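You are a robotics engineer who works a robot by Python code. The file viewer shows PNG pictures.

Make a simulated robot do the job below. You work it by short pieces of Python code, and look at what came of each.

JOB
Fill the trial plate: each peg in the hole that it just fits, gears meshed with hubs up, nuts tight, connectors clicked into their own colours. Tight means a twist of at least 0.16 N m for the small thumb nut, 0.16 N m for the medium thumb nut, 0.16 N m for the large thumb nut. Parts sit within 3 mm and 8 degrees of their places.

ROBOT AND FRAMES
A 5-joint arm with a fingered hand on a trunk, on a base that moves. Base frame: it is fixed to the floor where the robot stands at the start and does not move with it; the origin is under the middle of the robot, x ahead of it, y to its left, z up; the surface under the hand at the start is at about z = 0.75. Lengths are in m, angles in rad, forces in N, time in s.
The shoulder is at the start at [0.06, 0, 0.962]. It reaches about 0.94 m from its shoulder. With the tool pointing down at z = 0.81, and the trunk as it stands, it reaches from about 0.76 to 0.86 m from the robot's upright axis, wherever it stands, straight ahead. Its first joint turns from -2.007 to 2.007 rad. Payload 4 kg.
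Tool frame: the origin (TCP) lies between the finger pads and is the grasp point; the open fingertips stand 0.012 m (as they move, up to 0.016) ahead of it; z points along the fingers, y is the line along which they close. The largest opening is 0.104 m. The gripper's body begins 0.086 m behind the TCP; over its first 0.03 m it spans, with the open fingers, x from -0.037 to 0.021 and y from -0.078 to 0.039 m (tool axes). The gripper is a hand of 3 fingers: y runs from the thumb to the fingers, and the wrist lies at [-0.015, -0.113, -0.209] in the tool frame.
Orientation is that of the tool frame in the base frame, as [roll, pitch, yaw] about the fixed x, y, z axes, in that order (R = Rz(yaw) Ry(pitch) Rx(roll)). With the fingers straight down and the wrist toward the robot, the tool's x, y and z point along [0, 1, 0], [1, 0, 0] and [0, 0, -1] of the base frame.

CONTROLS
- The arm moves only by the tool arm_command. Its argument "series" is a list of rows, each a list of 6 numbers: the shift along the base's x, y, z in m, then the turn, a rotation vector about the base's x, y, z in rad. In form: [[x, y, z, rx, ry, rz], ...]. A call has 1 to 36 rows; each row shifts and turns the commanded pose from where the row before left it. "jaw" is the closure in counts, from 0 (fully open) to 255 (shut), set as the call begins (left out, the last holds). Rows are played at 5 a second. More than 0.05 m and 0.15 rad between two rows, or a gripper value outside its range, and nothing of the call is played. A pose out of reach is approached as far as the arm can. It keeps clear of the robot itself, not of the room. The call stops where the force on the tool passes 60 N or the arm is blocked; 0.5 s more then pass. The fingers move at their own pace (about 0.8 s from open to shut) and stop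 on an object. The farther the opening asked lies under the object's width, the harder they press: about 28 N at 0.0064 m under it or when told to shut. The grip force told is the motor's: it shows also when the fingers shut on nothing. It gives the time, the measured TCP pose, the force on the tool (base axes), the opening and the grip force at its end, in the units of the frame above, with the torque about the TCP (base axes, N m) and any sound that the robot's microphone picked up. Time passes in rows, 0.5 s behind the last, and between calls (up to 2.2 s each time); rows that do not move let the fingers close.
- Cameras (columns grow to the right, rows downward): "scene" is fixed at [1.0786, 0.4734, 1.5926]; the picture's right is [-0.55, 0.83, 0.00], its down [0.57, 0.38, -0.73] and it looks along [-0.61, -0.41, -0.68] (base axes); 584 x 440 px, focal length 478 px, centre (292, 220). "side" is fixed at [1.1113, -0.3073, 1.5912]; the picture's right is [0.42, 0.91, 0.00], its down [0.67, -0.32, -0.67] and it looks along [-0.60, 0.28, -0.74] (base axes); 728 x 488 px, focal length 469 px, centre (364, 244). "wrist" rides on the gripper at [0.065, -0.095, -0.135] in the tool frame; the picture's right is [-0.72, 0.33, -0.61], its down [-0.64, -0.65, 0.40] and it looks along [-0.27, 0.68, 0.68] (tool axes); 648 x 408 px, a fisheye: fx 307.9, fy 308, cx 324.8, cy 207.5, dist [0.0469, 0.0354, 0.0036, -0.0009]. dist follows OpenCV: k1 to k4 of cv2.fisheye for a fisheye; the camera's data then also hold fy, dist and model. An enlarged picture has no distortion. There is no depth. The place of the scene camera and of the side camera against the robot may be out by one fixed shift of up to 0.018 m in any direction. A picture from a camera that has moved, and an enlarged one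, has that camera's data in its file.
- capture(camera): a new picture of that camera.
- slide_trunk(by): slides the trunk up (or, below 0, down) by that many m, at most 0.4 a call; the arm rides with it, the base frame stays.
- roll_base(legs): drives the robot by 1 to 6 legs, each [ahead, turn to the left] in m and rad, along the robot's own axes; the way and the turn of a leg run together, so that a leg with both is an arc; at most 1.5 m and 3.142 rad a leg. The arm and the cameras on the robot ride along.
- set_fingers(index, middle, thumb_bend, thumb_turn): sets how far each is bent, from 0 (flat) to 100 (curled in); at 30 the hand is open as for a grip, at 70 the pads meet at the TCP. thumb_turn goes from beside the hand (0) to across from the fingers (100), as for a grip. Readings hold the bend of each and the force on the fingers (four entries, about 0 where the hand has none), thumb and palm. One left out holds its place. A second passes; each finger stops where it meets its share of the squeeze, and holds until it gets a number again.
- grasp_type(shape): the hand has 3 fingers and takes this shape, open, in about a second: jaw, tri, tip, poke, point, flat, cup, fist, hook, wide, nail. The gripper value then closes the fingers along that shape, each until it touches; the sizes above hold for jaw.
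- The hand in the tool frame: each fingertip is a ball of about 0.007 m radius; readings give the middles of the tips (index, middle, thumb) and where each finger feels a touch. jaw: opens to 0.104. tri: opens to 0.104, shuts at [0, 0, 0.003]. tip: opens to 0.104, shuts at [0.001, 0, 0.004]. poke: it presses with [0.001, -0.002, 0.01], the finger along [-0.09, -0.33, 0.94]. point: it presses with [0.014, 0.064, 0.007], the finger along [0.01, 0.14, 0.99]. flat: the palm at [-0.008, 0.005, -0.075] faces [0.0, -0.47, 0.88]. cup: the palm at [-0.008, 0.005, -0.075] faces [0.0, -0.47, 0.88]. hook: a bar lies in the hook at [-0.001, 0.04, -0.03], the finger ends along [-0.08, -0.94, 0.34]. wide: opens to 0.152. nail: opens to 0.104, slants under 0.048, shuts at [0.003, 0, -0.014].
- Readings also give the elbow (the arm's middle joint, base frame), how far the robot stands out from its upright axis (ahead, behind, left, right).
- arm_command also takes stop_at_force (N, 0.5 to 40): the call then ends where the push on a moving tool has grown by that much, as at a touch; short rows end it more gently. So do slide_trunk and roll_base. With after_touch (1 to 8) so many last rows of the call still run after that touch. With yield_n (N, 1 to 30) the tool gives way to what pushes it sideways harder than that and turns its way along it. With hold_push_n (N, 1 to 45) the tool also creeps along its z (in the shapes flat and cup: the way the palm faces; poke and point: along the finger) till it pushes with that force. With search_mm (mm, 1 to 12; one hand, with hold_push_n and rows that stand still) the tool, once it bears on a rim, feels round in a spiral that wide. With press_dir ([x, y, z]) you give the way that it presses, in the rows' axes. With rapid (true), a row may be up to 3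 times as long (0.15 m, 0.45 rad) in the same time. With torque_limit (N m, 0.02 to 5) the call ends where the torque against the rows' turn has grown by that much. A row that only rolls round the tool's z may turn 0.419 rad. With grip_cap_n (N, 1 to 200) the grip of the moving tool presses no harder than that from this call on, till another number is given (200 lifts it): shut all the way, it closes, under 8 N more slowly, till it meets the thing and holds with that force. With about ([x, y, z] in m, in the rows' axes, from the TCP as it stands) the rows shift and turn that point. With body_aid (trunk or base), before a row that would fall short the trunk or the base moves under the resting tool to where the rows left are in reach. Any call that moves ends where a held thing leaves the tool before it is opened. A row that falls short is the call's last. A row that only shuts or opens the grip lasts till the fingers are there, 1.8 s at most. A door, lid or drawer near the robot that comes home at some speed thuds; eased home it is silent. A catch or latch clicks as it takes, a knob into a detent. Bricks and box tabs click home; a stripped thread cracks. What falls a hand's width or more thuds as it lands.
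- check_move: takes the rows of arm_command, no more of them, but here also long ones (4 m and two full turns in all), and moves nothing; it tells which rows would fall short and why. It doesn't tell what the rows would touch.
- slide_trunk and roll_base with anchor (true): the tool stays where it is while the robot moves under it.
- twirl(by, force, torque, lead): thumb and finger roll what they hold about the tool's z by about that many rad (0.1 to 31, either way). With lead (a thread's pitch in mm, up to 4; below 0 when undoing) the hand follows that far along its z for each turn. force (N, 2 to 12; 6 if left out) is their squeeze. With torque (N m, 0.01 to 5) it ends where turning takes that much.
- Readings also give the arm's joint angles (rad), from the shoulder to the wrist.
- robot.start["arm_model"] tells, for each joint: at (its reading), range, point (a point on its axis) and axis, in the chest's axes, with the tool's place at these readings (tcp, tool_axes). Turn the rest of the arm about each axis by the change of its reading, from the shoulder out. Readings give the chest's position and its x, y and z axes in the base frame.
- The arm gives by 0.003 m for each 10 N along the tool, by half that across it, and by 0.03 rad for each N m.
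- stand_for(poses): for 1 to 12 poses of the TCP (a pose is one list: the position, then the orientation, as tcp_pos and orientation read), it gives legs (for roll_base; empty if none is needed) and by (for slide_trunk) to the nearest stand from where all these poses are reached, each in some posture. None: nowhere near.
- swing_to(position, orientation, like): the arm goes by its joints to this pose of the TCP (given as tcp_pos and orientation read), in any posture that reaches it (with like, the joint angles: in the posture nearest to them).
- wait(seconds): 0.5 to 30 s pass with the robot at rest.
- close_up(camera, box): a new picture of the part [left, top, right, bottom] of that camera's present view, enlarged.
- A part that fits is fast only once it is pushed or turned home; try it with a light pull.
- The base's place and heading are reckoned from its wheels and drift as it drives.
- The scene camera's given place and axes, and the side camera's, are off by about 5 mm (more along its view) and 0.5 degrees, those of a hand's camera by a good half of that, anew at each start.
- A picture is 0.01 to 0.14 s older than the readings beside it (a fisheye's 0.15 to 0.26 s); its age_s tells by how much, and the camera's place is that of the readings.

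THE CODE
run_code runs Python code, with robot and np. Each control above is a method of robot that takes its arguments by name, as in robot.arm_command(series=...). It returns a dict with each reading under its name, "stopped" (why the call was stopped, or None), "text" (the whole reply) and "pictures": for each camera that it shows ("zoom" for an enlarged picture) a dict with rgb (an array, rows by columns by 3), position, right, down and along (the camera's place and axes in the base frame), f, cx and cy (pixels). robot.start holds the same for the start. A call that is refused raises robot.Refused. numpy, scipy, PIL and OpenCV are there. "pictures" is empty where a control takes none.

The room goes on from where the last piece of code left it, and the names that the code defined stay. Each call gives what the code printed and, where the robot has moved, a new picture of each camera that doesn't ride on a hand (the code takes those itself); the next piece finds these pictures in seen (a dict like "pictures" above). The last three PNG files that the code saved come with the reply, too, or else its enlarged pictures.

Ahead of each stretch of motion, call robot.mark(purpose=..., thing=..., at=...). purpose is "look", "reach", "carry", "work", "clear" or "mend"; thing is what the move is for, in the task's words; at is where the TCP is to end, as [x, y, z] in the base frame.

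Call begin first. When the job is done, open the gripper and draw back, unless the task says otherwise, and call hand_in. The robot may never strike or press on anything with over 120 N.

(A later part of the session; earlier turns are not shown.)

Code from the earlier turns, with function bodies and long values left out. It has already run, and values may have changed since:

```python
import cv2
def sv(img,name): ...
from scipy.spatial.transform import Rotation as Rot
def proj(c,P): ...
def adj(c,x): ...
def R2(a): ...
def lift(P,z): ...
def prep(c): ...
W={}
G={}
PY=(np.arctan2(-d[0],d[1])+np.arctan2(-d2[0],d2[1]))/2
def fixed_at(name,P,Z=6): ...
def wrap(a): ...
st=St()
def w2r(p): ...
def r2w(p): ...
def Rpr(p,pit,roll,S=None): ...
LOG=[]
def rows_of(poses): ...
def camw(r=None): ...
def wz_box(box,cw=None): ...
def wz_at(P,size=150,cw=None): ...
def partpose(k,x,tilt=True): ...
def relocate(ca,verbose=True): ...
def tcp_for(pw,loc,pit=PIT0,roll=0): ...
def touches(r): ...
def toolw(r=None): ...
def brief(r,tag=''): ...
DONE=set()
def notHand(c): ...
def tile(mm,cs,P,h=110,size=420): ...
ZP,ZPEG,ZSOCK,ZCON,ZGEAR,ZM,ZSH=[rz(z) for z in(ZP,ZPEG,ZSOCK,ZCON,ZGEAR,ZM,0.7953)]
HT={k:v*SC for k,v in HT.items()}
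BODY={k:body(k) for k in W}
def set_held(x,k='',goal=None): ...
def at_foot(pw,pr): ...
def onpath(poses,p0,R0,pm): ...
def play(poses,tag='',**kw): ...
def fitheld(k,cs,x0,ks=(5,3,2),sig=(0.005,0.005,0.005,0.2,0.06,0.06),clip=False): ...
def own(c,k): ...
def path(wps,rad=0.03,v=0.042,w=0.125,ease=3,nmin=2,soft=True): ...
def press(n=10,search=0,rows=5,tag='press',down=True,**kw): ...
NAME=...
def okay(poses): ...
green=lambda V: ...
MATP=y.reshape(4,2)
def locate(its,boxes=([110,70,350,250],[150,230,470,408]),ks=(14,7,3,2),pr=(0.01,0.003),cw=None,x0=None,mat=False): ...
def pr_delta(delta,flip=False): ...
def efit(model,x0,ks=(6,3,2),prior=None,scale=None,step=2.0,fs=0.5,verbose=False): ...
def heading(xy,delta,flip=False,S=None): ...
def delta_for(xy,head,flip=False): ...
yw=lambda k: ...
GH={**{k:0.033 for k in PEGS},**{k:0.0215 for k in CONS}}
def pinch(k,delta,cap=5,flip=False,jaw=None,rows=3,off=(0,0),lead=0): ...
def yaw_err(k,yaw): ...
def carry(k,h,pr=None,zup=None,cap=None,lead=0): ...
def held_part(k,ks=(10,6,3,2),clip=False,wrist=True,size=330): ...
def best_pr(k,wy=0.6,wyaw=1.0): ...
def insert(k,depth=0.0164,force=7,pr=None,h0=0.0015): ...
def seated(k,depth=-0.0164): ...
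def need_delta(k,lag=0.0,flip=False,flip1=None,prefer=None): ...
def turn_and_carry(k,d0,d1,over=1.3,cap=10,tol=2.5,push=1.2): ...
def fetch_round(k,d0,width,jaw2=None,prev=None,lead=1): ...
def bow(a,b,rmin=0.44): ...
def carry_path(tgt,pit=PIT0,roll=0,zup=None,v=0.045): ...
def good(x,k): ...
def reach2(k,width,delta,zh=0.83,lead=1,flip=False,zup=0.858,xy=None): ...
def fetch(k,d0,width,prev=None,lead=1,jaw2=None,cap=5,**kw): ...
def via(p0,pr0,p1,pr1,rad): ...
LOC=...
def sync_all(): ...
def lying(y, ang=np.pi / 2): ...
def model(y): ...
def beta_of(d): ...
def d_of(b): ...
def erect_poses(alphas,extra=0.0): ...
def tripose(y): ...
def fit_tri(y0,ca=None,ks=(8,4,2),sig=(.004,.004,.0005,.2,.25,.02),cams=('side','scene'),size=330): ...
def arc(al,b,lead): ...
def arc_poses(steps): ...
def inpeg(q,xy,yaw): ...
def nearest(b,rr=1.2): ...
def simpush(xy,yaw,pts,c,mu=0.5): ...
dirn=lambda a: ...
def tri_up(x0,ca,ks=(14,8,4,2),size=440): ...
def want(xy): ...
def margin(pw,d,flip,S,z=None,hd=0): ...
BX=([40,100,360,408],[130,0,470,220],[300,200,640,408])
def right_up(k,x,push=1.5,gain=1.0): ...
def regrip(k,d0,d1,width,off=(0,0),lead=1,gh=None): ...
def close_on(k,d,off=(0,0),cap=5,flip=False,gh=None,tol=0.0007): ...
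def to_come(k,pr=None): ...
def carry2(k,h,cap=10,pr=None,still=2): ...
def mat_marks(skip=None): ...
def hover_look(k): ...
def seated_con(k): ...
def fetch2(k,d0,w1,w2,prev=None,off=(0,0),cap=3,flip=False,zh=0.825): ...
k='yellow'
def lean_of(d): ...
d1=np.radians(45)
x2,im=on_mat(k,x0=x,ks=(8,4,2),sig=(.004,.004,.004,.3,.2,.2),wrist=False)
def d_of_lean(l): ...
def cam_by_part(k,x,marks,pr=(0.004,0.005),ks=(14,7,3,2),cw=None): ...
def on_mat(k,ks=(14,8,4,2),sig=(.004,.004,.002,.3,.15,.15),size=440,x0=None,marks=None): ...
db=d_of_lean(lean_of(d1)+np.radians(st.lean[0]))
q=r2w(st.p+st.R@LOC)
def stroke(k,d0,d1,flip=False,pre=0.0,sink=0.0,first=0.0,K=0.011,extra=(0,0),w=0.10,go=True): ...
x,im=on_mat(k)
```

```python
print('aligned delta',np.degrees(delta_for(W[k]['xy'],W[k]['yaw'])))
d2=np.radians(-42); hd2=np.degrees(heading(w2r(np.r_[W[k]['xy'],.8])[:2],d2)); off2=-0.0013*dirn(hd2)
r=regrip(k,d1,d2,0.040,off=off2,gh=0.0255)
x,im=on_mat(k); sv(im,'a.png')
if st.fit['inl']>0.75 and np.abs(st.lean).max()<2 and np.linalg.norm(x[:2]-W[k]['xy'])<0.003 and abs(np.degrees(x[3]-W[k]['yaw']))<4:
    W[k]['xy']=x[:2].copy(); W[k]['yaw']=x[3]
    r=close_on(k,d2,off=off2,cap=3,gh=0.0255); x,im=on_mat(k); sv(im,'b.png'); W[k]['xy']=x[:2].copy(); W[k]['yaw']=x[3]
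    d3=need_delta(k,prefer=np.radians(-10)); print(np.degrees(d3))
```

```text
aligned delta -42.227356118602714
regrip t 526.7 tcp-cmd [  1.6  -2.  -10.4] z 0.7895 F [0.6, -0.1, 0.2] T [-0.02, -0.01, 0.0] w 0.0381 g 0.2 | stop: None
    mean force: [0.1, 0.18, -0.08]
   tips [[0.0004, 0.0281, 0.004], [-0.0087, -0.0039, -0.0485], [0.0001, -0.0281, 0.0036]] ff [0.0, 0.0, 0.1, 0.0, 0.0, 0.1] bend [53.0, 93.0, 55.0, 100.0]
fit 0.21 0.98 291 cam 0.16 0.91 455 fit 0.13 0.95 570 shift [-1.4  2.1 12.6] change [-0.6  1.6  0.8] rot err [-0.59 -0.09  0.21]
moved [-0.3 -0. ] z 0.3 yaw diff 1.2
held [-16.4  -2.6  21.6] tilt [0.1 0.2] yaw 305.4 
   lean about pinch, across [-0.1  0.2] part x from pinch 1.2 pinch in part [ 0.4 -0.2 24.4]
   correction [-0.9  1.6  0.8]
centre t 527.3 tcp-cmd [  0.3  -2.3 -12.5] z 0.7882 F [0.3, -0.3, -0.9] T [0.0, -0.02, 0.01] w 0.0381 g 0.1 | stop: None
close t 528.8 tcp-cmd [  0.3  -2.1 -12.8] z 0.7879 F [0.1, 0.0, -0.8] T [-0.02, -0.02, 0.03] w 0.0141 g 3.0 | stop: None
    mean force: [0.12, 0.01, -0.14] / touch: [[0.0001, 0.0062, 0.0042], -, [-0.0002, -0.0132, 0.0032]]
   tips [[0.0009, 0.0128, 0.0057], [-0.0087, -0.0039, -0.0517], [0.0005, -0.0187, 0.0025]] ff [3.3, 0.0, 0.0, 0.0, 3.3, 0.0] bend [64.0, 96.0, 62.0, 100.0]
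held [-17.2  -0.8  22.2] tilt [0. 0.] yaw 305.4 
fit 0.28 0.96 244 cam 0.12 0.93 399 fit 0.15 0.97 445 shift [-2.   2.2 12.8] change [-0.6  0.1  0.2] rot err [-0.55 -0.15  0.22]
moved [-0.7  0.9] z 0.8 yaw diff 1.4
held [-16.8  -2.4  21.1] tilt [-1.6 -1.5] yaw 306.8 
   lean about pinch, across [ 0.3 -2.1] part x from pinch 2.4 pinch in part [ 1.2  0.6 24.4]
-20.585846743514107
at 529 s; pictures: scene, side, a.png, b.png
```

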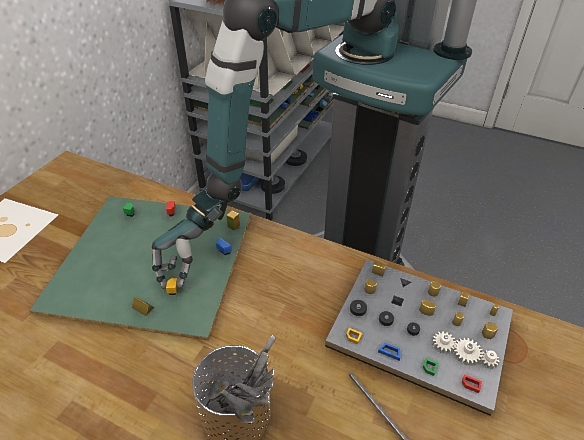

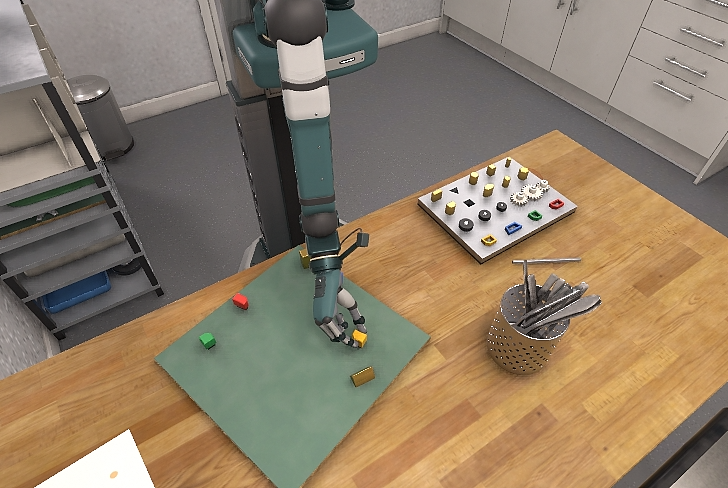

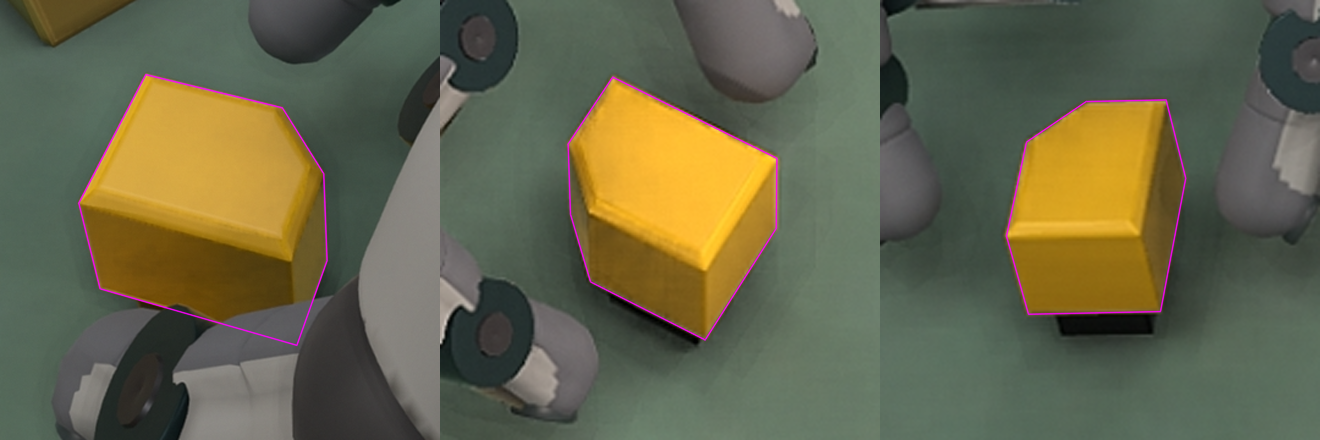

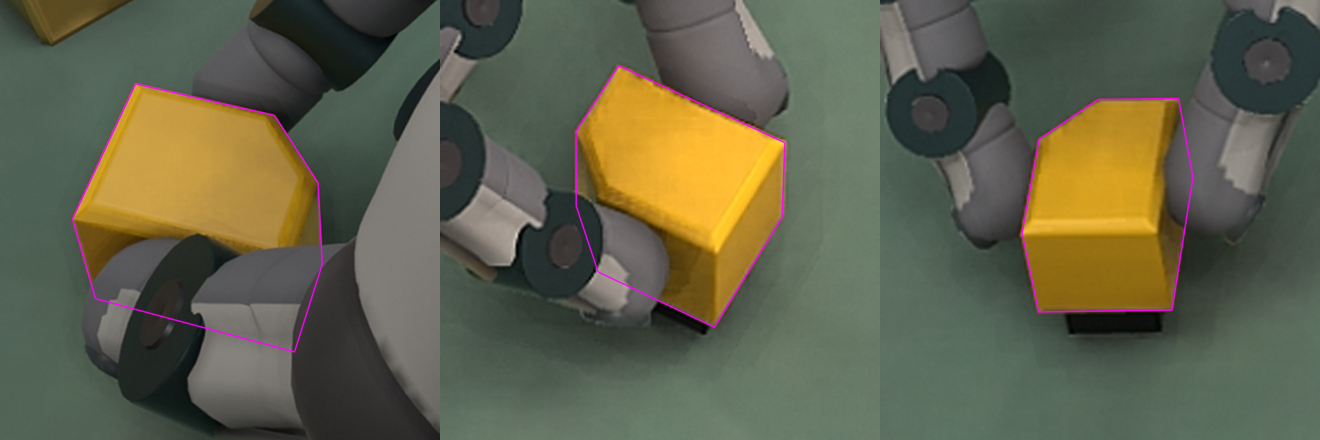

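```python
d3o=d3+np.radians(2.5)
r=stroke(k,d2,d3o,K=0.012,pre=0.002,sink=0.003,w=0.10)
x,im=on_mat(k); sv(im,'a.png'); W[k]['xy']=x[:2].copy(); W[k]['yaw']=x[3]; e=to_come(k)
```

```text
stroke t 531.3 tcp-cmd [  1.1  -2.1 -11.3] z 0.7853 F [0.2, 0.4, 2.0] T [0.03, 0.04, 0.02] w 0.0148 g 3.2 | stop: None
    mean force: [-0.41, 0.68, 1.81] / touch: [[0.0013, 0.0074, 0.0035], -, [0.0001, -0.0134, 0.0028]]
   tips [[0.0008, 0.0108, 0.0037], [-0.0093, -0.0044, -0.0527], [0.0004, -0.0173, 0.0031]] ff [2.2, 0.1, 0.0, 0.0, 3.0, 0.1] bend [66.0, 97.0, 62.0, 100.0]
hand turned 24.5 drift [-4.2 -4.2]
fit 0.21 0.97 222 cam 0.23 0.95 376 fit 0.22 0.97 445 shift [-2.   1.6 12. ] change [ 0.1 -0.6 -0.8] rot err [-0.41 -0.43  0.38]
moved [-0.3  1.6] z 0.2 yaw diff -2.5
held [-5.  -4.1 23.7] tilt [0.9 0.8] yaw 328.9 
   lean about pinch, across [0.4 1.2] part x from pinch -0.0 pinch in part [ 1.5  0.1 20.9]
yaw error to come -0.1
at 531 s; pictures: scene, side, a.png
```

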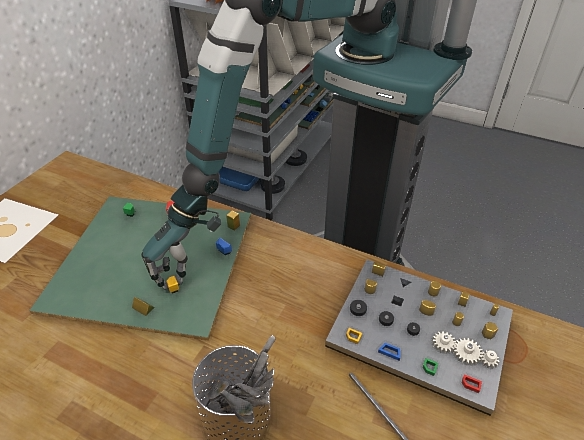

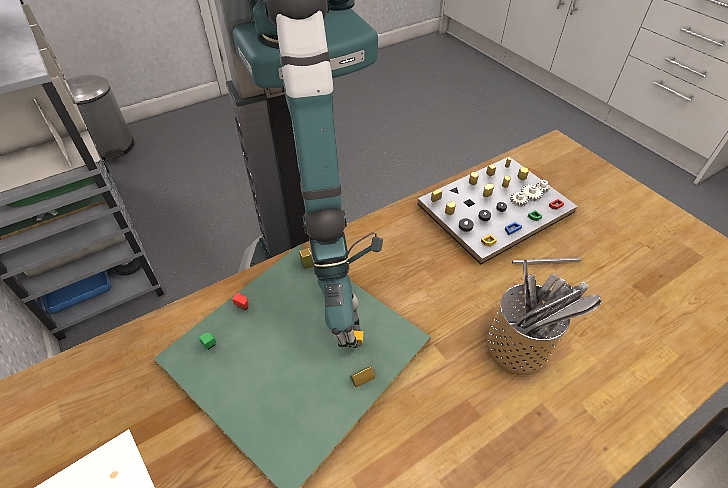

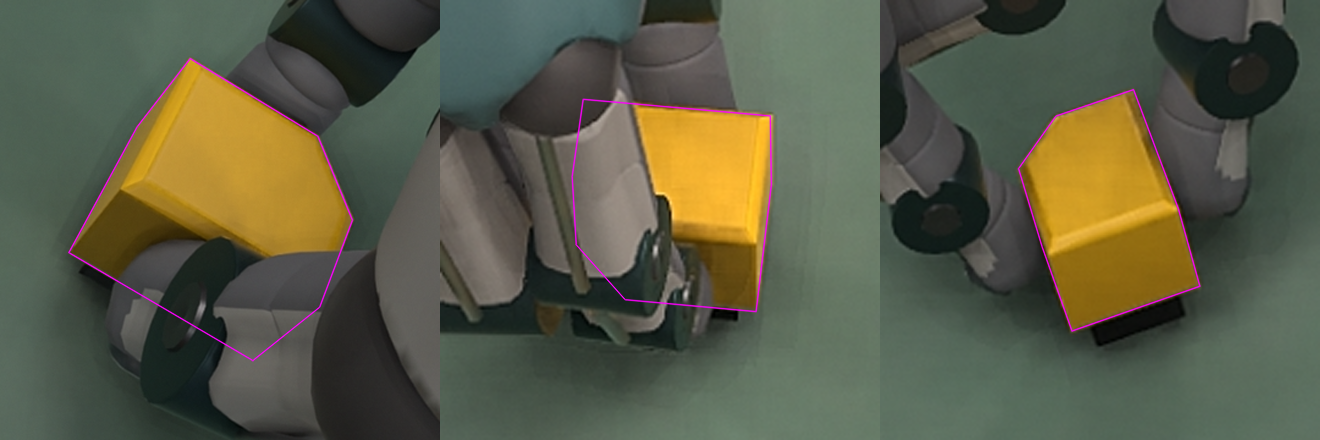

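```python
if carry2(k,0.0150,cap=22):
    x,im=held_part(k,size=440); sv(im,'a.png'); print(good(x,k))
```

```text
carry t 535.0 tcp-cmd [  1.8  -0.7 -11.8] z 0.8131 F [-0.3, 0.2, -0.6] T [-0.03, 0.05, 0.0] w 0.0111 g 21.7 | stop: None
    mean force: [0.25, 0.0, -0.25] / touch: [[0.0004, 0.0081, 0.0034], -, [0.0008, -0.0122, 0.0024]]
   tips [[0.0008, 0.0108, 0.0037], [-0.0084, -0.0041, -0.0574], [0.0006, -0.0144, 0.0015]] ff [20.5, 0.1, 0.1, 0.1, 20.4, 0.0] bend [67.0, 100.0, 63.0, 100.0]
locate 0.46 0.72 609 shift [-1.   0.4 12.9] change [ 0.9 -1.1  0.8] rot err [-0.38 -0.26  0.36]
fit 0.32 0.87 311 held [-5.5 -2.9 23.6] tilt [-1.7  0.7] yaw 7.4 ('off', array([0.3, 0.8]), 'h', np.float64(14.1))
yaw error -0.4
True
at 535 s; pictures: scene, side, a.png
```

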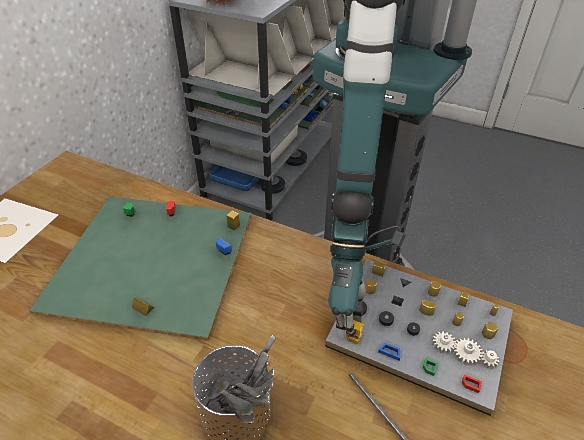

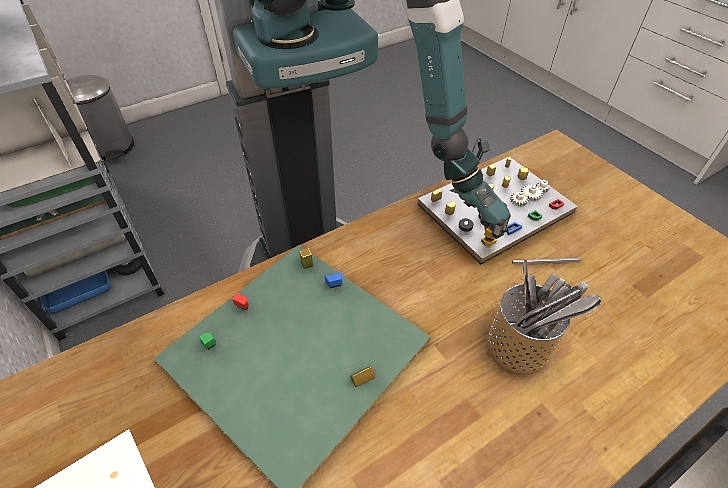

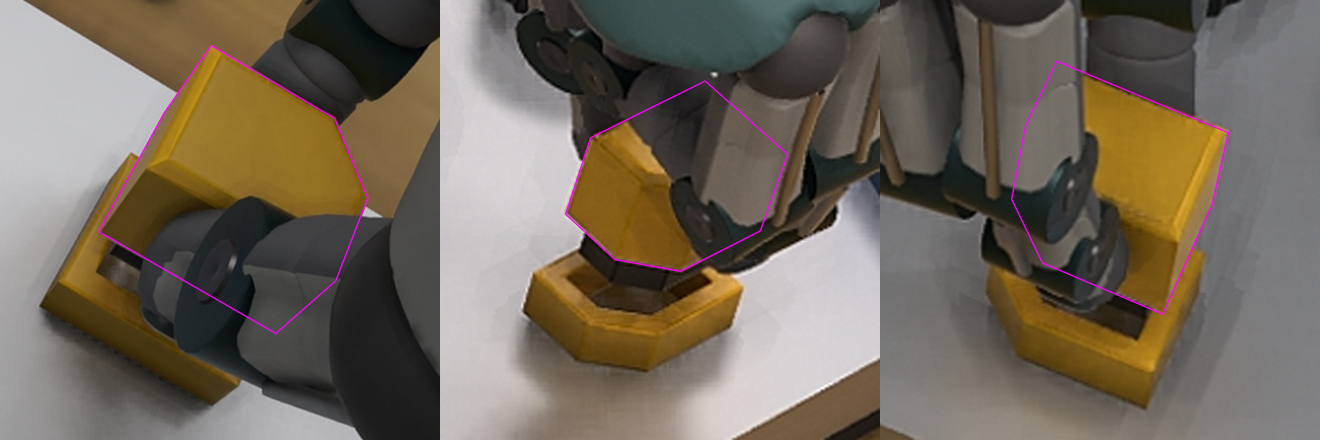

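```python
xw=x.copy(); x2,im=held_part(k,ks=(6,3,2),wrist=False,size=440); sv(im,'a.png')
def plug(k,force=6,pr=None,end=-0.002):
    pr=pr or best_pr(k); g=G[k]['xy']; h0=ZSOCK-ZP+0.0018; p,R=at_foot(np.r_[g,ZP+h0],pr)
    robot.mark(purpose='work',thing=NAME[k],at=list(p-[0,0,h0]))
    P=path([(p,)+pr],v=0.003,w=0.04,ease=1,soft=False)
    Q=R@st.hR; over=-(Q@[0,0,0.021]); over[2]=0
    P+=[(p+[0,0,h/1000-h0]+over*np.clip((8.5-h)/7,0,1),R) for h in(10.4,9.1,7.6,5.8,4,2.2,0.5,end*500,end*1000)]
    r=play(P,'plug',stop_at_force=force); touches(r); ft=(r2w(st.p+st.R@st.hp)[2]-ZP)*1000; print('   foot at',round(ft,1)); return ft
if np.linalg.norm(x2[:2]-xw[:2])<0.001:
    set_held((xw+x2)/2,goal=G[k]['xy'])
    ft=plug(k)
    x,im=held_part(k,ks=(10,6,3,2),wrist=False,size=440); sv(im,'b.png')
```

```text
fit 0.21 0.96 137 held [-5.3 -3.6 23.2] tilt [-1.2  3.9] yaw 7.5 ('off', array([-0.5,  0.8]), 'h', np.float64(14.6))
yaw error -0.3
held [-5.4 -3.3 23.4] tilt [-1.5  2.3] yaw 7.5 ('off', array([-0.1,  0.8]), 'h', np.float64(14.4))
left: lean about pinch, across, yaw [-0.5 -0.1 -0.2]
plug t 537.6 tcp-cmd [ 0.  1. -5.] z 0.8036 F [0.1, -0.9, 0.8] T [0.02, -0.01, 0.0] w 0.011 g 22.2 | stop: stopped in row 10: the force on the tool changed by as much as was asked; the commanded pose now lies on the row's line, as far along as the tool got
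    touch: [[0.0011, 0.0079, 0.004], -, [0.0005, -0.0118, 0.0024]] / stopped in row 10: the force on the tool changed by as much as was asked; the commanded pose now lies on the row's line, as far along as the tool got
   tips [[0.0008, 0.0108, 0.0037], [-0.0084, -0.0041, -0.0574], [0.0006, -0.0144, 0.0015]] ff [20.7, 0.0, 0.0, 0.1, 20.9, 0.1] bend [67.0, 100.0, 63.0, 100.0]
   foot at -2.0
fit 0.22 0.79 123 held [-4.  -2.4 24.7] tilt [ 3.4 -2.3] yaw 7.5 ('off', array([0.7, 1.6]), 'h', np.float64(-2.8))
yaw error -0.3
at 538 s; pictures: scene, side, a.png, b.png
```

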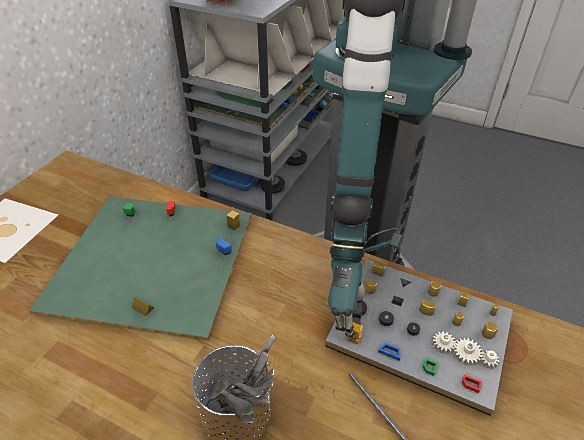

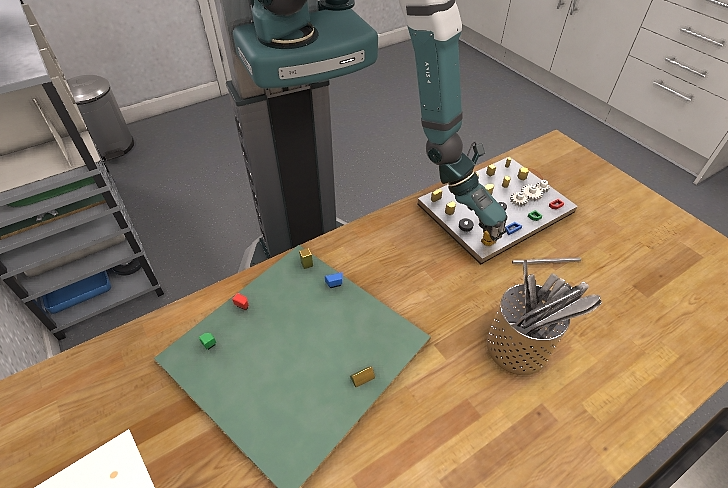

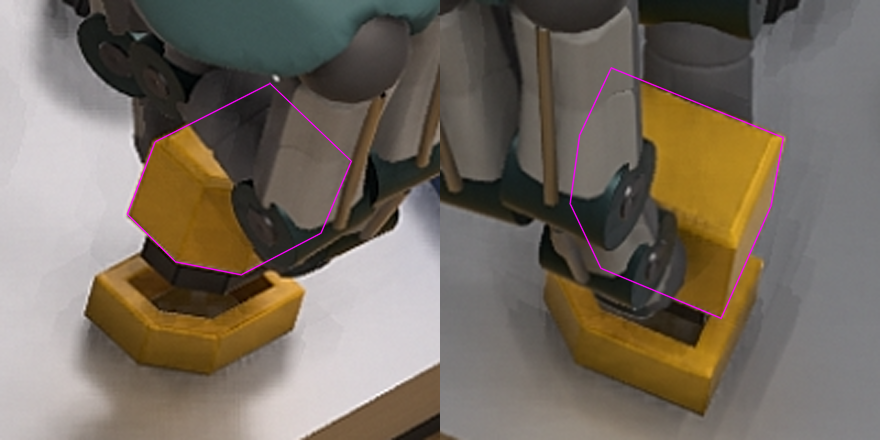

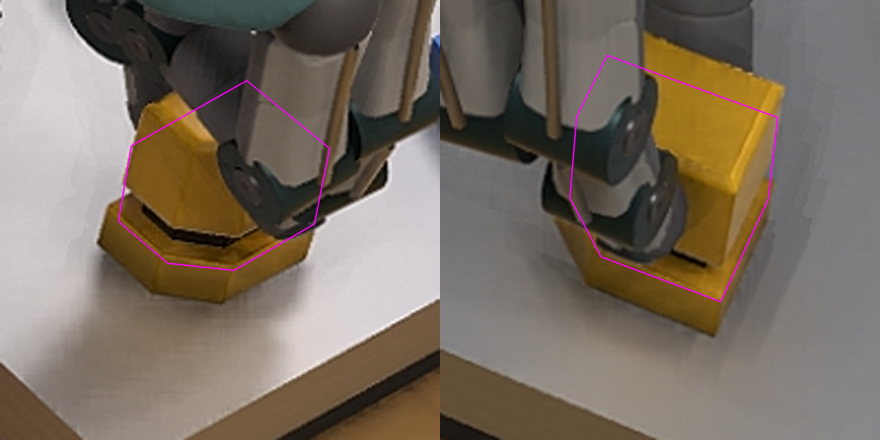

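```python
o_=np.array([0.0018,-0.0007,-0.0118]); st.t=st.t+o_; st.p=np.array(st.r['tcp_pos'])
def play(poses,tag='',**kw):
    rows=rows_of(poses); p0,R0=st.p,st.R; off=np.array(st.r['tcp_pos'])-p0; r=robot.arm_command(series=rows,**kw)
    st.p,st.R=np.array(poses[-1][0]),poses[-1][1]
    if r['stopped']: st.p,st.R=onpath(poses,p0,R0,np.array(r['tcp_pos'])-off)
    st.r=r; LOG.append((tag,{k:v for k,v in r.items() if k!='pictures'},st.p.copy(),st.R.copy())); brief(r,tag)
    return r
set_held(np.r_[G[k]['xy'],ZP+0.0047,PY,0,0])
def in_socket(k,h=None,size=440):
    g=G[k]['xy']; mid=np.r_[g,ZP+0.018]; cs=[fixed_at(n,mid) for n in('side','scene')]; best=None
    for z in([0,0.002,0.005] if h is None else [h]):
        x,i,mm=fitheld(k,cs,np.r_[g,ZP+z,PY,0,0],ks=(6,3,2),sig=(.0005,.0005,.004,.02,.03,.03)); print(round((x[2]-ZP)*1000,1),end=' | ')
        if best is None or i['inl']*i['n']>best[0]: best=(i['inl']*i['n'],x,mm)
    _,x,mm=best; print('\n',k,'foot',round((x[2]-ZP)*1000,1),'off',((x[:2]-g)*1000).round(1),'tilt',np.degrees(x[4:]).round(1)); return x,tile(mm,cs,mid,h=120,size=size)
x,im=in_socket(k)
robot.mark(purpose='work',thing=NAME[k],at=list(st.p-[0,0,0.0047]))
r=press(15,rows=5,jaw=255,grip_cap_n=28); touches(r); print(r['text'][-400:])
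x,im2=in_socket(k); sv(np.vstack([im,im2]),'a.png')
```

```text
held [-7.1 -1.7 23.1] tilt [0. 0.] yaw 7.8 
fit 0.34 0.8 121 -3.5 | fit 0.24 0.86 133 5.7 | fit 0.24 0.86 133 5.7 | 
 yellow foot 5.7 off [-0.4  0.1] tilt [0.2 1.5]
press t 538.8 tcp-cmd [ 2.4 -0.3 -3.5] z 0.8001 F [-3.5, -1.2, 10.4] T [-0.01, 0.09, -0.03] w 0.01 g 27.7 | stop: None
    mean force: [-2.76, -1.13, 9.9] / touch: [[0.001, 0.0078, 0.0041], -, [0.001, -0.0124, 0.0024]]
   foot at 1.2
   tips [[0.0012, 0.0105, 0.0043], [-0.0084, -0.0041, -0.0574], [0.0006, -0.0144, 0.0015]] ff [26.0, 0.1, 0.0, 0.0, 29.5, 0.0] bend [67.0, 100.0, 63.0, 100.0]
angles: [-0.452, 1.114, 0.0, 1.796, 0.0, -0.506, 0.391]
elbow: [0.3483, 0.1409, 1.3266]
joints allow a turn about the tool's z of: [0.0, 0.0]
trunk travel left (down, up): [-0.725, 0.265]
robot x, y, heading: [0.0025, 0.0001, -0.003]
stands out: [0.611, 0.286, 0.326, 0.326]
chest position: [-0.0006, 0.0002, 1.211]
chest axes: [[1.0, -0.0001, 0.0008], [0.0001, 1.0, 0.0004], [-0.0008, -0.0004, 1.0]]
fit 0.43 0.7 146 1.1 | fit 0.73 0.71 145 3.5 | fit 0.69 0.71 144 3.7 | 
 yellow foot 3.5 off [ 0.3 -0.8] tilt [-1.5  3.5]
at 539 s; pictures: scene, side, a.png
```

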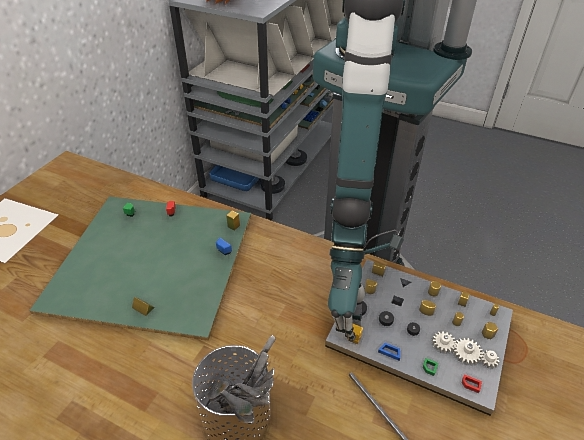

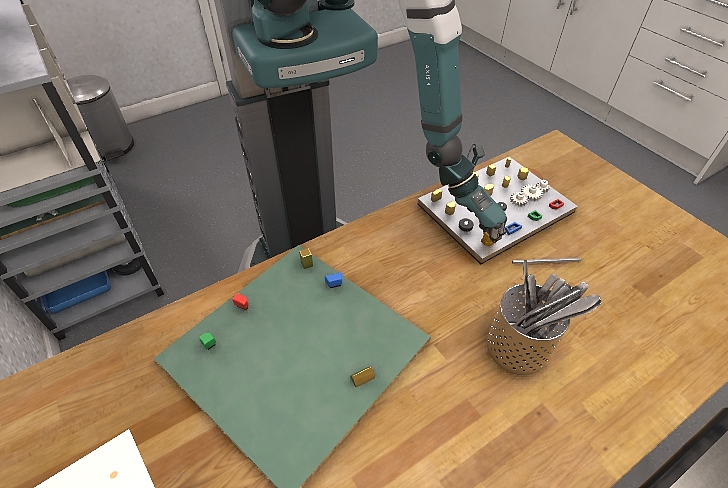

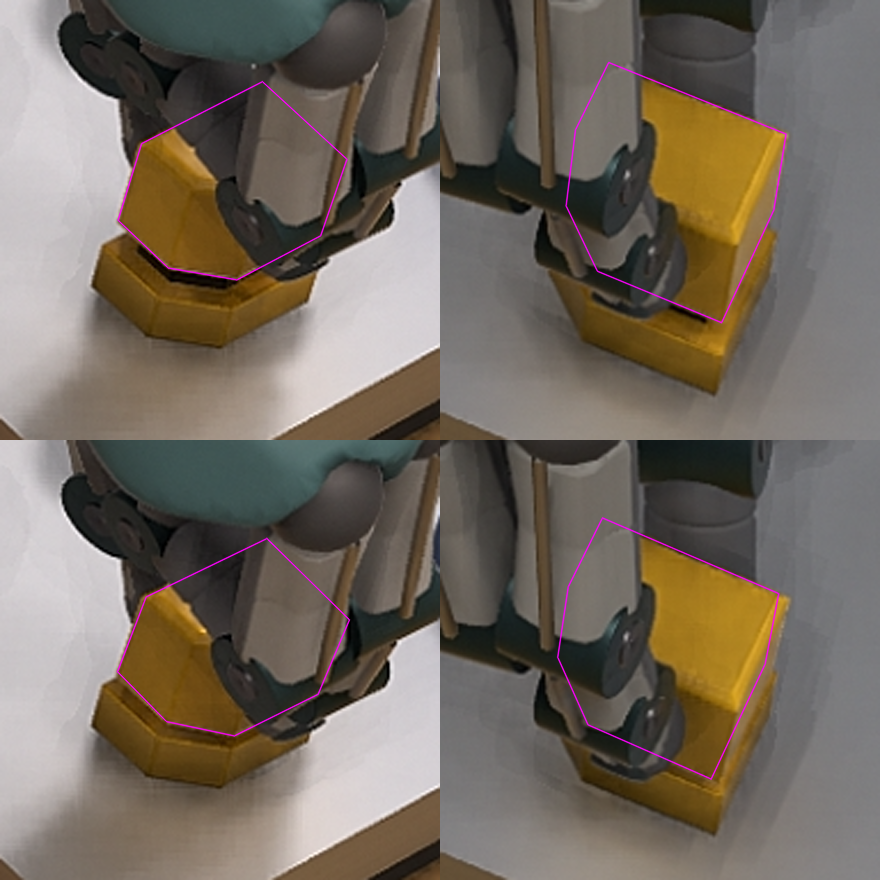

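```python
def press2(n,rows=7,shift=(0,0),tag='press',**kw):
    S=[[shift[0]/2,shift[1]/2,0,0,0,0]]*2+[[0]*6]*(rows-2)
    r=robot.arm_command(series=S,hold_push_n=n,press_dir=[0,0,-1],**kw); st.r=r; brief(r,tag)
    LOG.append((tag,{k:v for k,v in r.items() if k!='pictures'},st.p.copy(),st.R.copy())); st.p=np.r_[st.p[:2]+shift,r['tcp_pos'][2]]
    print('   foot at',round((r2w(st.p+st.R@st.hp)[2]-ZP)*1000,1)); return r
r=press2(20,shift=(-0.0012,-0.0004)); touches(r)
x,im2=in_socket(k); sv(im2,'a.png')
```

```text
press t 540.5 tcp-cmd [ 0.2 -2.3 -2.5] z 0.7976 F [-1.9, -3.2, 19.7] T [0.04, 0.06, 0.02] w 0.0101 g 27.4 | stop: None
    mean force: [-1.6, -3.42, 18.53] / touch: [[0.0005, 0.0087, 0.0038], -, [0.0005, -0.0118, 0.002]] / heard: snap
   foot at -1.3
   tips [[0.0012, 0.0105, 0.0043], [-0.0084, -0.0041, -0.0574], [0.0006, -0.0144, 0.0015]] ff [27.8, 0.0, 0.0, 0.0, 30.2, 0.0] bend [67.0, 100.0, 63.0, 100.0]
fit 0.39 0.73 138 -1.0 | fit 0.39 0.73 138 -1.0 | fit 0.29 0.75 59 5.6 | 
 yellow foot -1.0 off [-0.6  0.9] tilt [-1.2 -0.1]
at 541 s; pictures: scene, side, a.png
```

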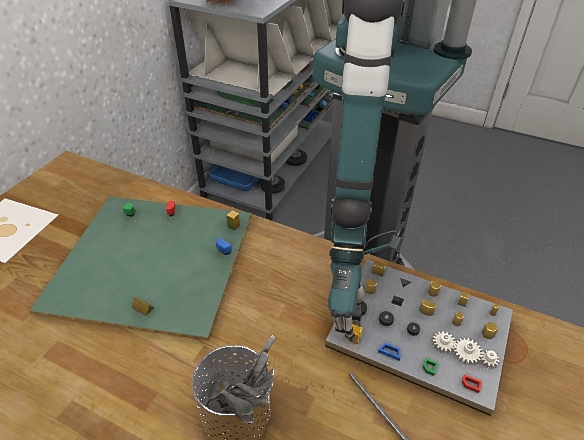

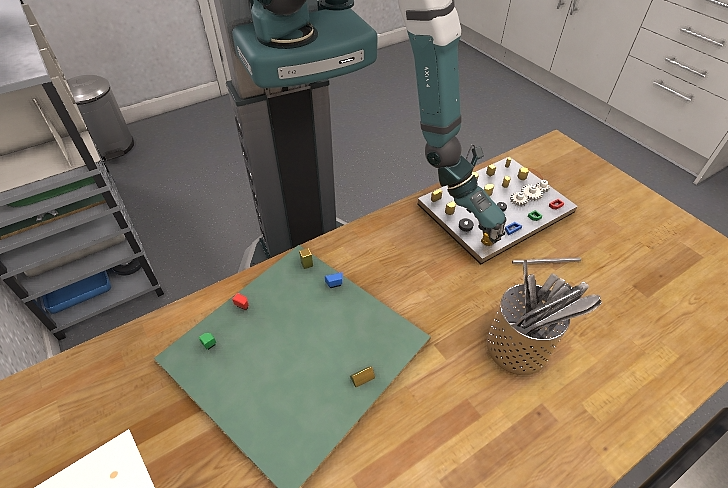

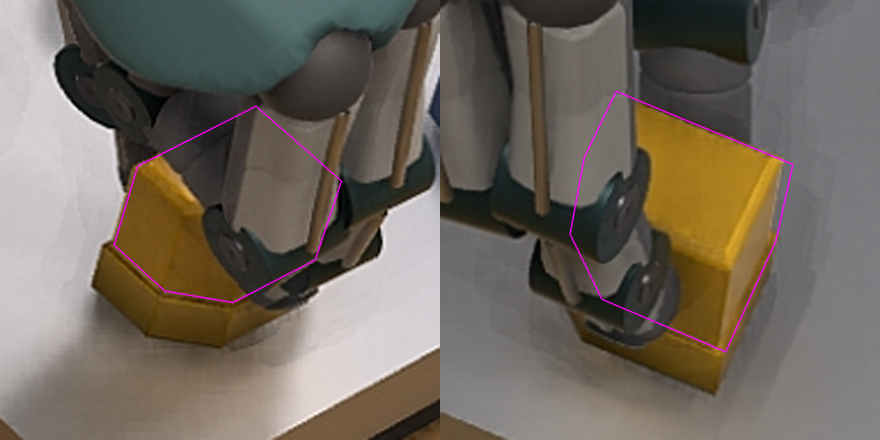

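```python
def tug(k,n=3.5,rows=8):
    z0=st.r['tcp_pos'][2]; robot.mark(purpose='work',thing=NAME[k],at=list(st.p))
    r=robot.arm_command(series=[[0]*6]*rows,hold_push_n=n,press_dir=[0,0,1]); st.r=r; brief(r,'pull')
    LOG.append(('pull',{k:v for k,v in r.items() if k!='pictures'},st.p.copy(),st.R.copy())); st.p=np.r_[st.p[:2],r['tcp_pos'][2]]
    print('   rose',round((r['tcp_pos'][2]-z0)*1000,1)); return r
r=tug(k); x,im2=in_socket(k,h=0); sv(im2,'a.png')
```

```text
pull t 542.3 tcp-cmd [ 2.6 -1.9  2. ] z 0.7996 F [2.3, 1.4, -4.3] T [0.02, -0.05, -0.02] w 0.0098 g 28.4 | stop: None
    mean force: [1.5, -0.15, -2.05] / touch: [[0.0012, 0.008, 0.0038], -, [0.0008, -0.0117, 0.0014]]
   rose 2.0
fit 0.36 0.73 142 -0.9 | 
 yellow foot -0.9 off [-0.7  0.9] tilt [-0.7 -0.3]
at 542 s; pictures: scene, side, a.png
```

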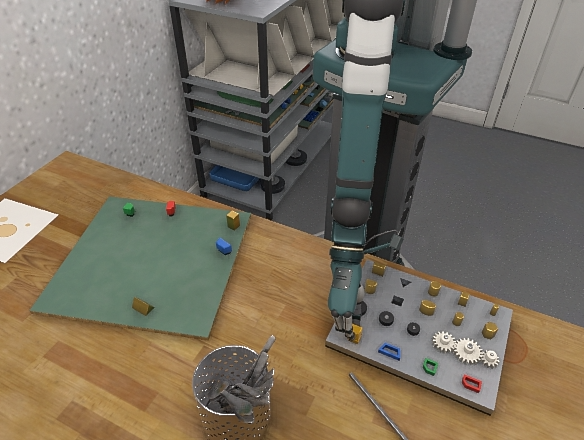

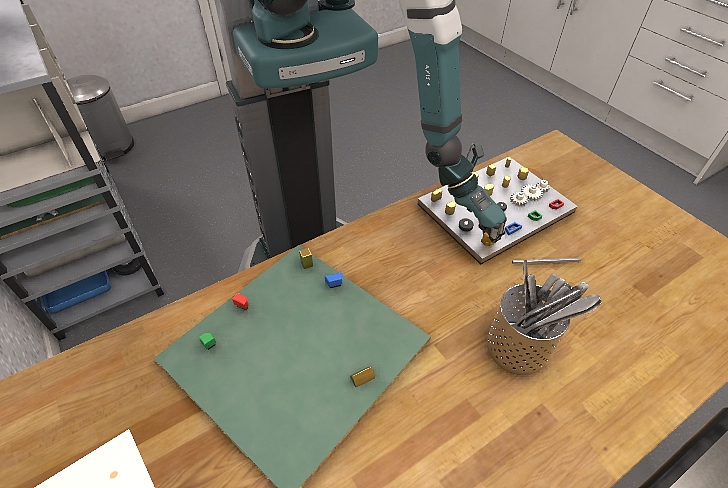

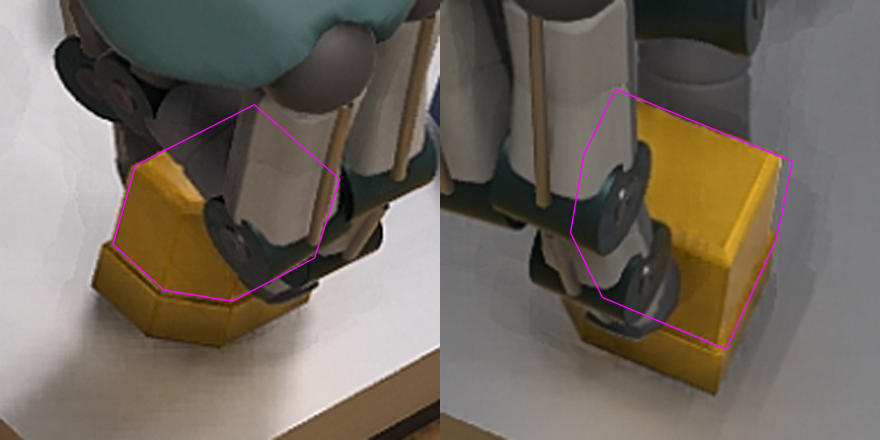

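```python
k='green'; GH[k]=0.0262; d0=delta_for(W[k]['xy'],W[k]['yaw']+np.pi/2); print(np.degrees(d0))
offG=-0.0027*dirn(np.degrees(W[k]['yaw']))-0.0007*dirn(np.degrees(W[k]['yaw'])+90)
x=fetch2(k,d0,0.031,0.031,prev='yellow',off=offG,cap=3)
```

```text
-32.24839266704791
reach t 548.1 tcp-cmd [ 1.1 -2.6  0.5] z 0.8266 F [-0.9, 0.0, -1.2] T [0.05, 0.01, -0.02] w 0.0317 g 0.1 | stop: None
    mean force: [-0.06, -0.17, 0.21]
fit 0.39 0.86 270 yellow off [-2.3  2.1] foot -0.0 yaw -2.7 tilt [4.8 4.9]
locate 0.12 1.0 146 shift [-2.7  3.4  0.5] change [-3.5  3.7 -0.5] rot err [-0.26  0.41  0.44]
part [ 0.3 -0.1] -0.3 0.97 38
NOT AS EXPECTED
at 548 s; pictures: scene, side, c.png
```

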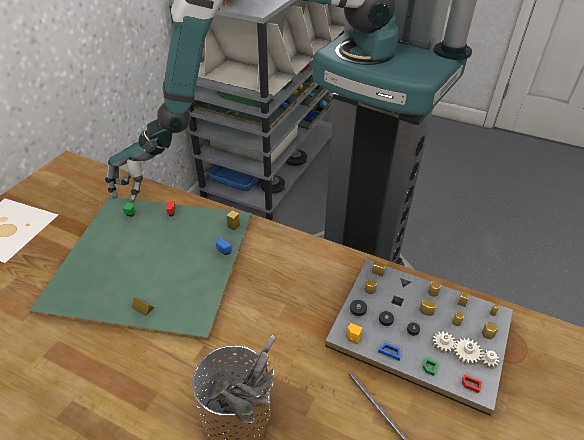

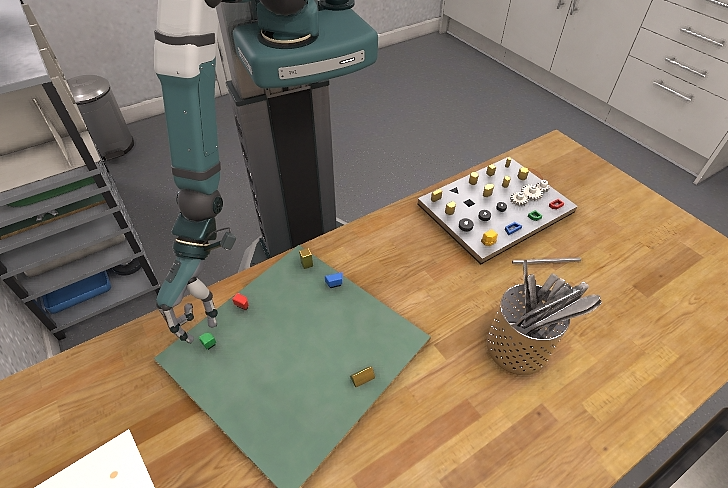

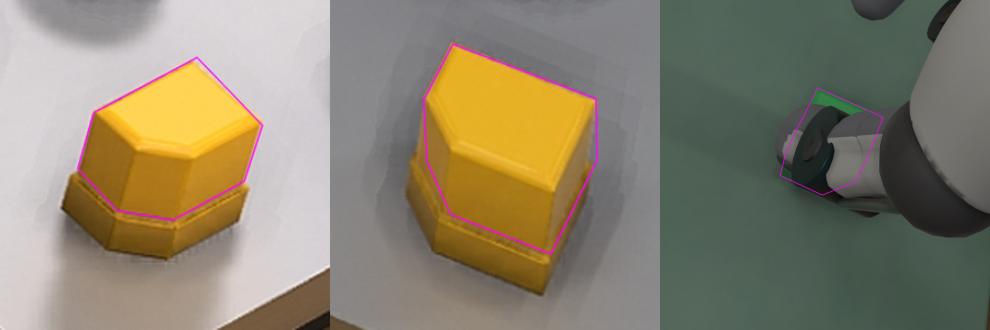

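```python
def seated_con(k,size=300):
    g=G[k]['xy']; mid=np.r_[g,ZP+0.018]; cs=[fixed_at(n,mid) for n in('side','scene')]; B=BODY[k][0]; x0=np.r_[g,ZP,PY,0,0]
    def model(x):
        p,R=partpose(k,x); out=[]
        for c in cs:
            Q=B[0]@R.T+p; top=proj(c,Q[B[0][:,2]>0.025]); bot=proj(c,Q[B[0][:,2]<0.015]); hull=cv2.convexHull(np.r_[top,top+0.4*(bot.mean(0)-top.mean(0))].astype(np.float32)); o=own(c,k); dn=bot.mean(0)-top.mean(0); dn/=np.linalg.norm(dn)
            out.append((c,Q,B[1],B[2],lambda p_,n_,o=o,hull=hull,dn=dn:o(p_,n_)&(n_@dn<0.15)&np.array([cv2.pointPolygonTest(hull,(float(a),float(b)),True)>-2 for a,b in p_],bool)))
        return out
    x,i=efit(model,x0,ks=(8,4,2),step=2,scale=[1e-3]*3+[.03]*3,prior=lambda x:(x-x0)/[.002,.002,.005,.05,.004,.004])
    print(k,'fit',round(i['med'],2),round(i['inl'],2),i['n'],'off',((x[:2]-g)*1000).round(1),'foot',round((x[2]-ZP)*1000,1),'yaw',round(np.degrees(wrap(x[3]-PY)),1))
    G[k]['z']=x[2]; DONE.add(k); return tile(model(x),cs,mid,size=size)
a=seated_con('yellow',size=330)
x0=np.r_[W[k]['xy'],ZM,W[k]['yaw'],0,0]; fx=[fixed_at(n,x0[:3]+[0,0,0.018]) for n in('side','scene')]
xf,i,mm=fitheld(k,fx,x0,ks=(6,3,2),sig=(.004,.004,.0005,.2,.01,.01)); print((xf-x0)[:3]*1000,np.degrees((xf-x0)[3:])); sv(np.hstack([a,tile(mm,fx,x0[:3]+[0,0,0.018],size=330)]),'c.png')
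if np.linalg.norm((xf-x0)[:2])<0.001 and i['inl']>0.8:
    if pinch(k,d0,cap=3,off=offG):
        x,im=on_mat(k); sv(im,'b.png'); W[k]['xy']=x[:2].copy(); W[k]['yaw']=x[3]
```

```text
yellow fit 0.26 0.99 143 off [-0.1 -0.1] foot 0.0 yaw -0.6
fit 0.2 0.95 263 [-0.1359  0.0614 -0.1994] [0.0572 0.12   0.3338]
down t 549.3 tcp-cmd [ 2.7 -2.3  0.3] z 0.7902 F [0.4, -0.2, -0.4] T [0.02, 0.03, 0.0] w 0.0317 g 0.0 | stop: None
close t 550.6 tcp-cmd [ 2.4 -2.1  0.5] z 0.7904 F [0.6, -0.2, 0.5] T [-0.01, -0.02, -0.01] w 0.012 g 3.5 | stop: None
    mean force: [-0.2, -0.26, 0.21] / touch: [[0.0002, 0.0086, 0.0048], -, [-0.0002, -0.0123, 0.0028]]
   tips [[0.0003, 0.0142, 0.0046], [-0.0086, -0.0029, -0.0527], [-0.0004, -0.0186, 0.0044]] ff [4.2, 0.0, 0.0, 0.0, 4.1, 0.0] bend [62.0, 96.0, 63.0, 100.0]
held [-14.7  -1.4  25.3] tilt [0. 0.] yaw 197.2 
fit 0.37 0.82 225 cam 0.18 0.94 209 fit 0.35 0.88 415 shift [-1.9  1.8 -0.8] change [ 0.7 -1.7 -1.3] rot err [-0.59  0.5   0.34]
moved [-1.   1.4] z -0.1 yaw diff 0.3
held [-15.7  -1.2  26.3] tilt [-1.2  2. ] yaw 197.5 
   lean about pinch, across [-2.2 -0.6] part x from pinch -89.7 pinch in part [-2.  -0.6 27.7]
at 551 s; pictures: scene, side, c.png, b.png
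```

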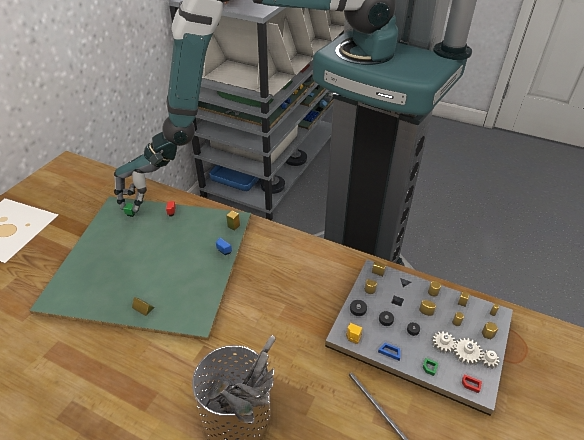

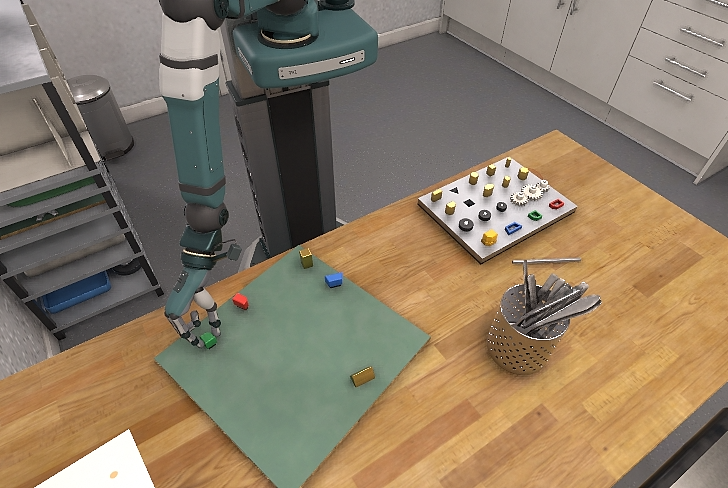

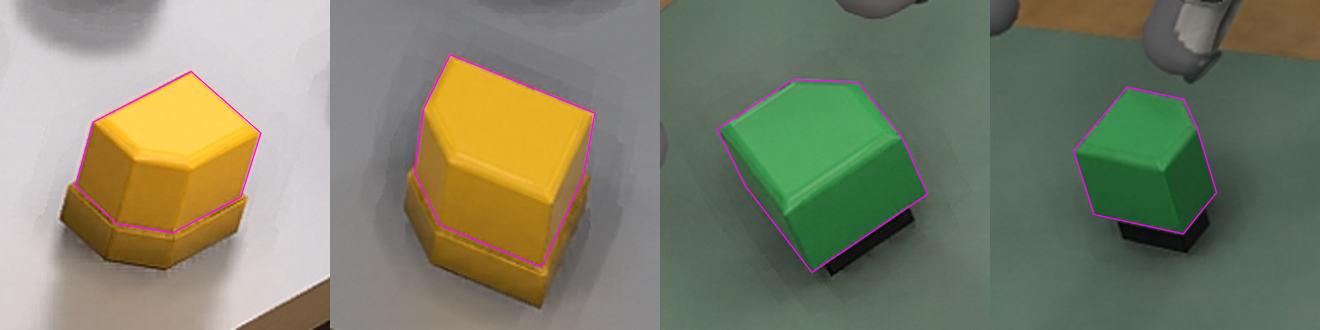

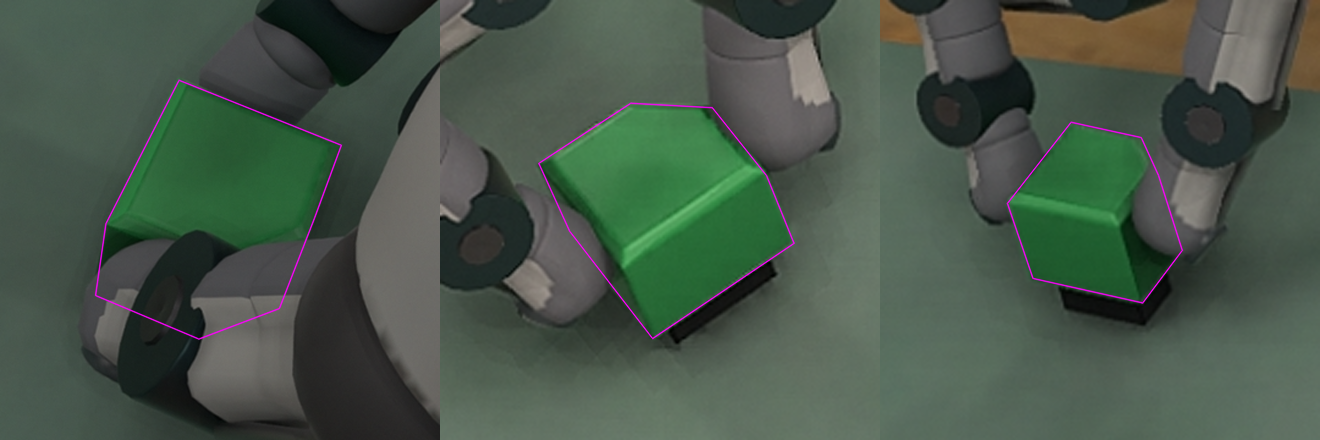

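```python
d1=np.radians(45)
r=stroke(k,d0,d1,K=0.005,pre=0.002,sink=0.0113,w=0.11)
x,im=on_mat(k); sv(im,'b.png'); W[k]['xy']=x[:2].copy(); W[k]['yaw']=x[3]
print('aligned delta',np.degrees(delta_for(W[k]['xy'],W[k]['yaw'])))
```

```text
stroke t 555.5 tcp-cmd [ 1.9 -2.1  2. ] z 0.7779 F [0.7, 0.0, 4.9] T [0.0, -0.06, 0.02] w 0.0126 g 2.7 | stop: None
    mean force: [0.75, 0.28, 4.77] / touch: [[0.001, 0.0091, 0.0042], -, [0.0005, -0.0132, 0.0039]]
   tips [[0.0012, 0.0124, 0.0048], [-0.0079, -0.0028, -0.0531], [-0.0006, -0.0184, 0.0025]] ff [4.3, 0.0, 0.0, 0.0, 3.6, 0.0] bend [65.0, 97.0, 64.0, 100.0]
hand turned 82.7 drift [-2.7 -5.4]
fit 0.19 0.95 148 cam 0.43 0.9 596 fit 0.24 0.92 296 shift [-1.7  1.4  0.4] change [ 0.2 -0.3  1.1] rot err [0.12 0.41 0.38]
moved [-1.2 -0.7] z -0.9 yaw diff -6.0
held [ 8.7 -2.6 14.8] tilt [-0.7 -0.8] yaw 274.2 
   lean about pinch, across [-0.8 -0.6] part x from pinch -95.8 pinch in part [-2.7  0.4 14. ]
aligned delta -44.434990556549444
at 556 s; pictures: scene, side, b.png
```

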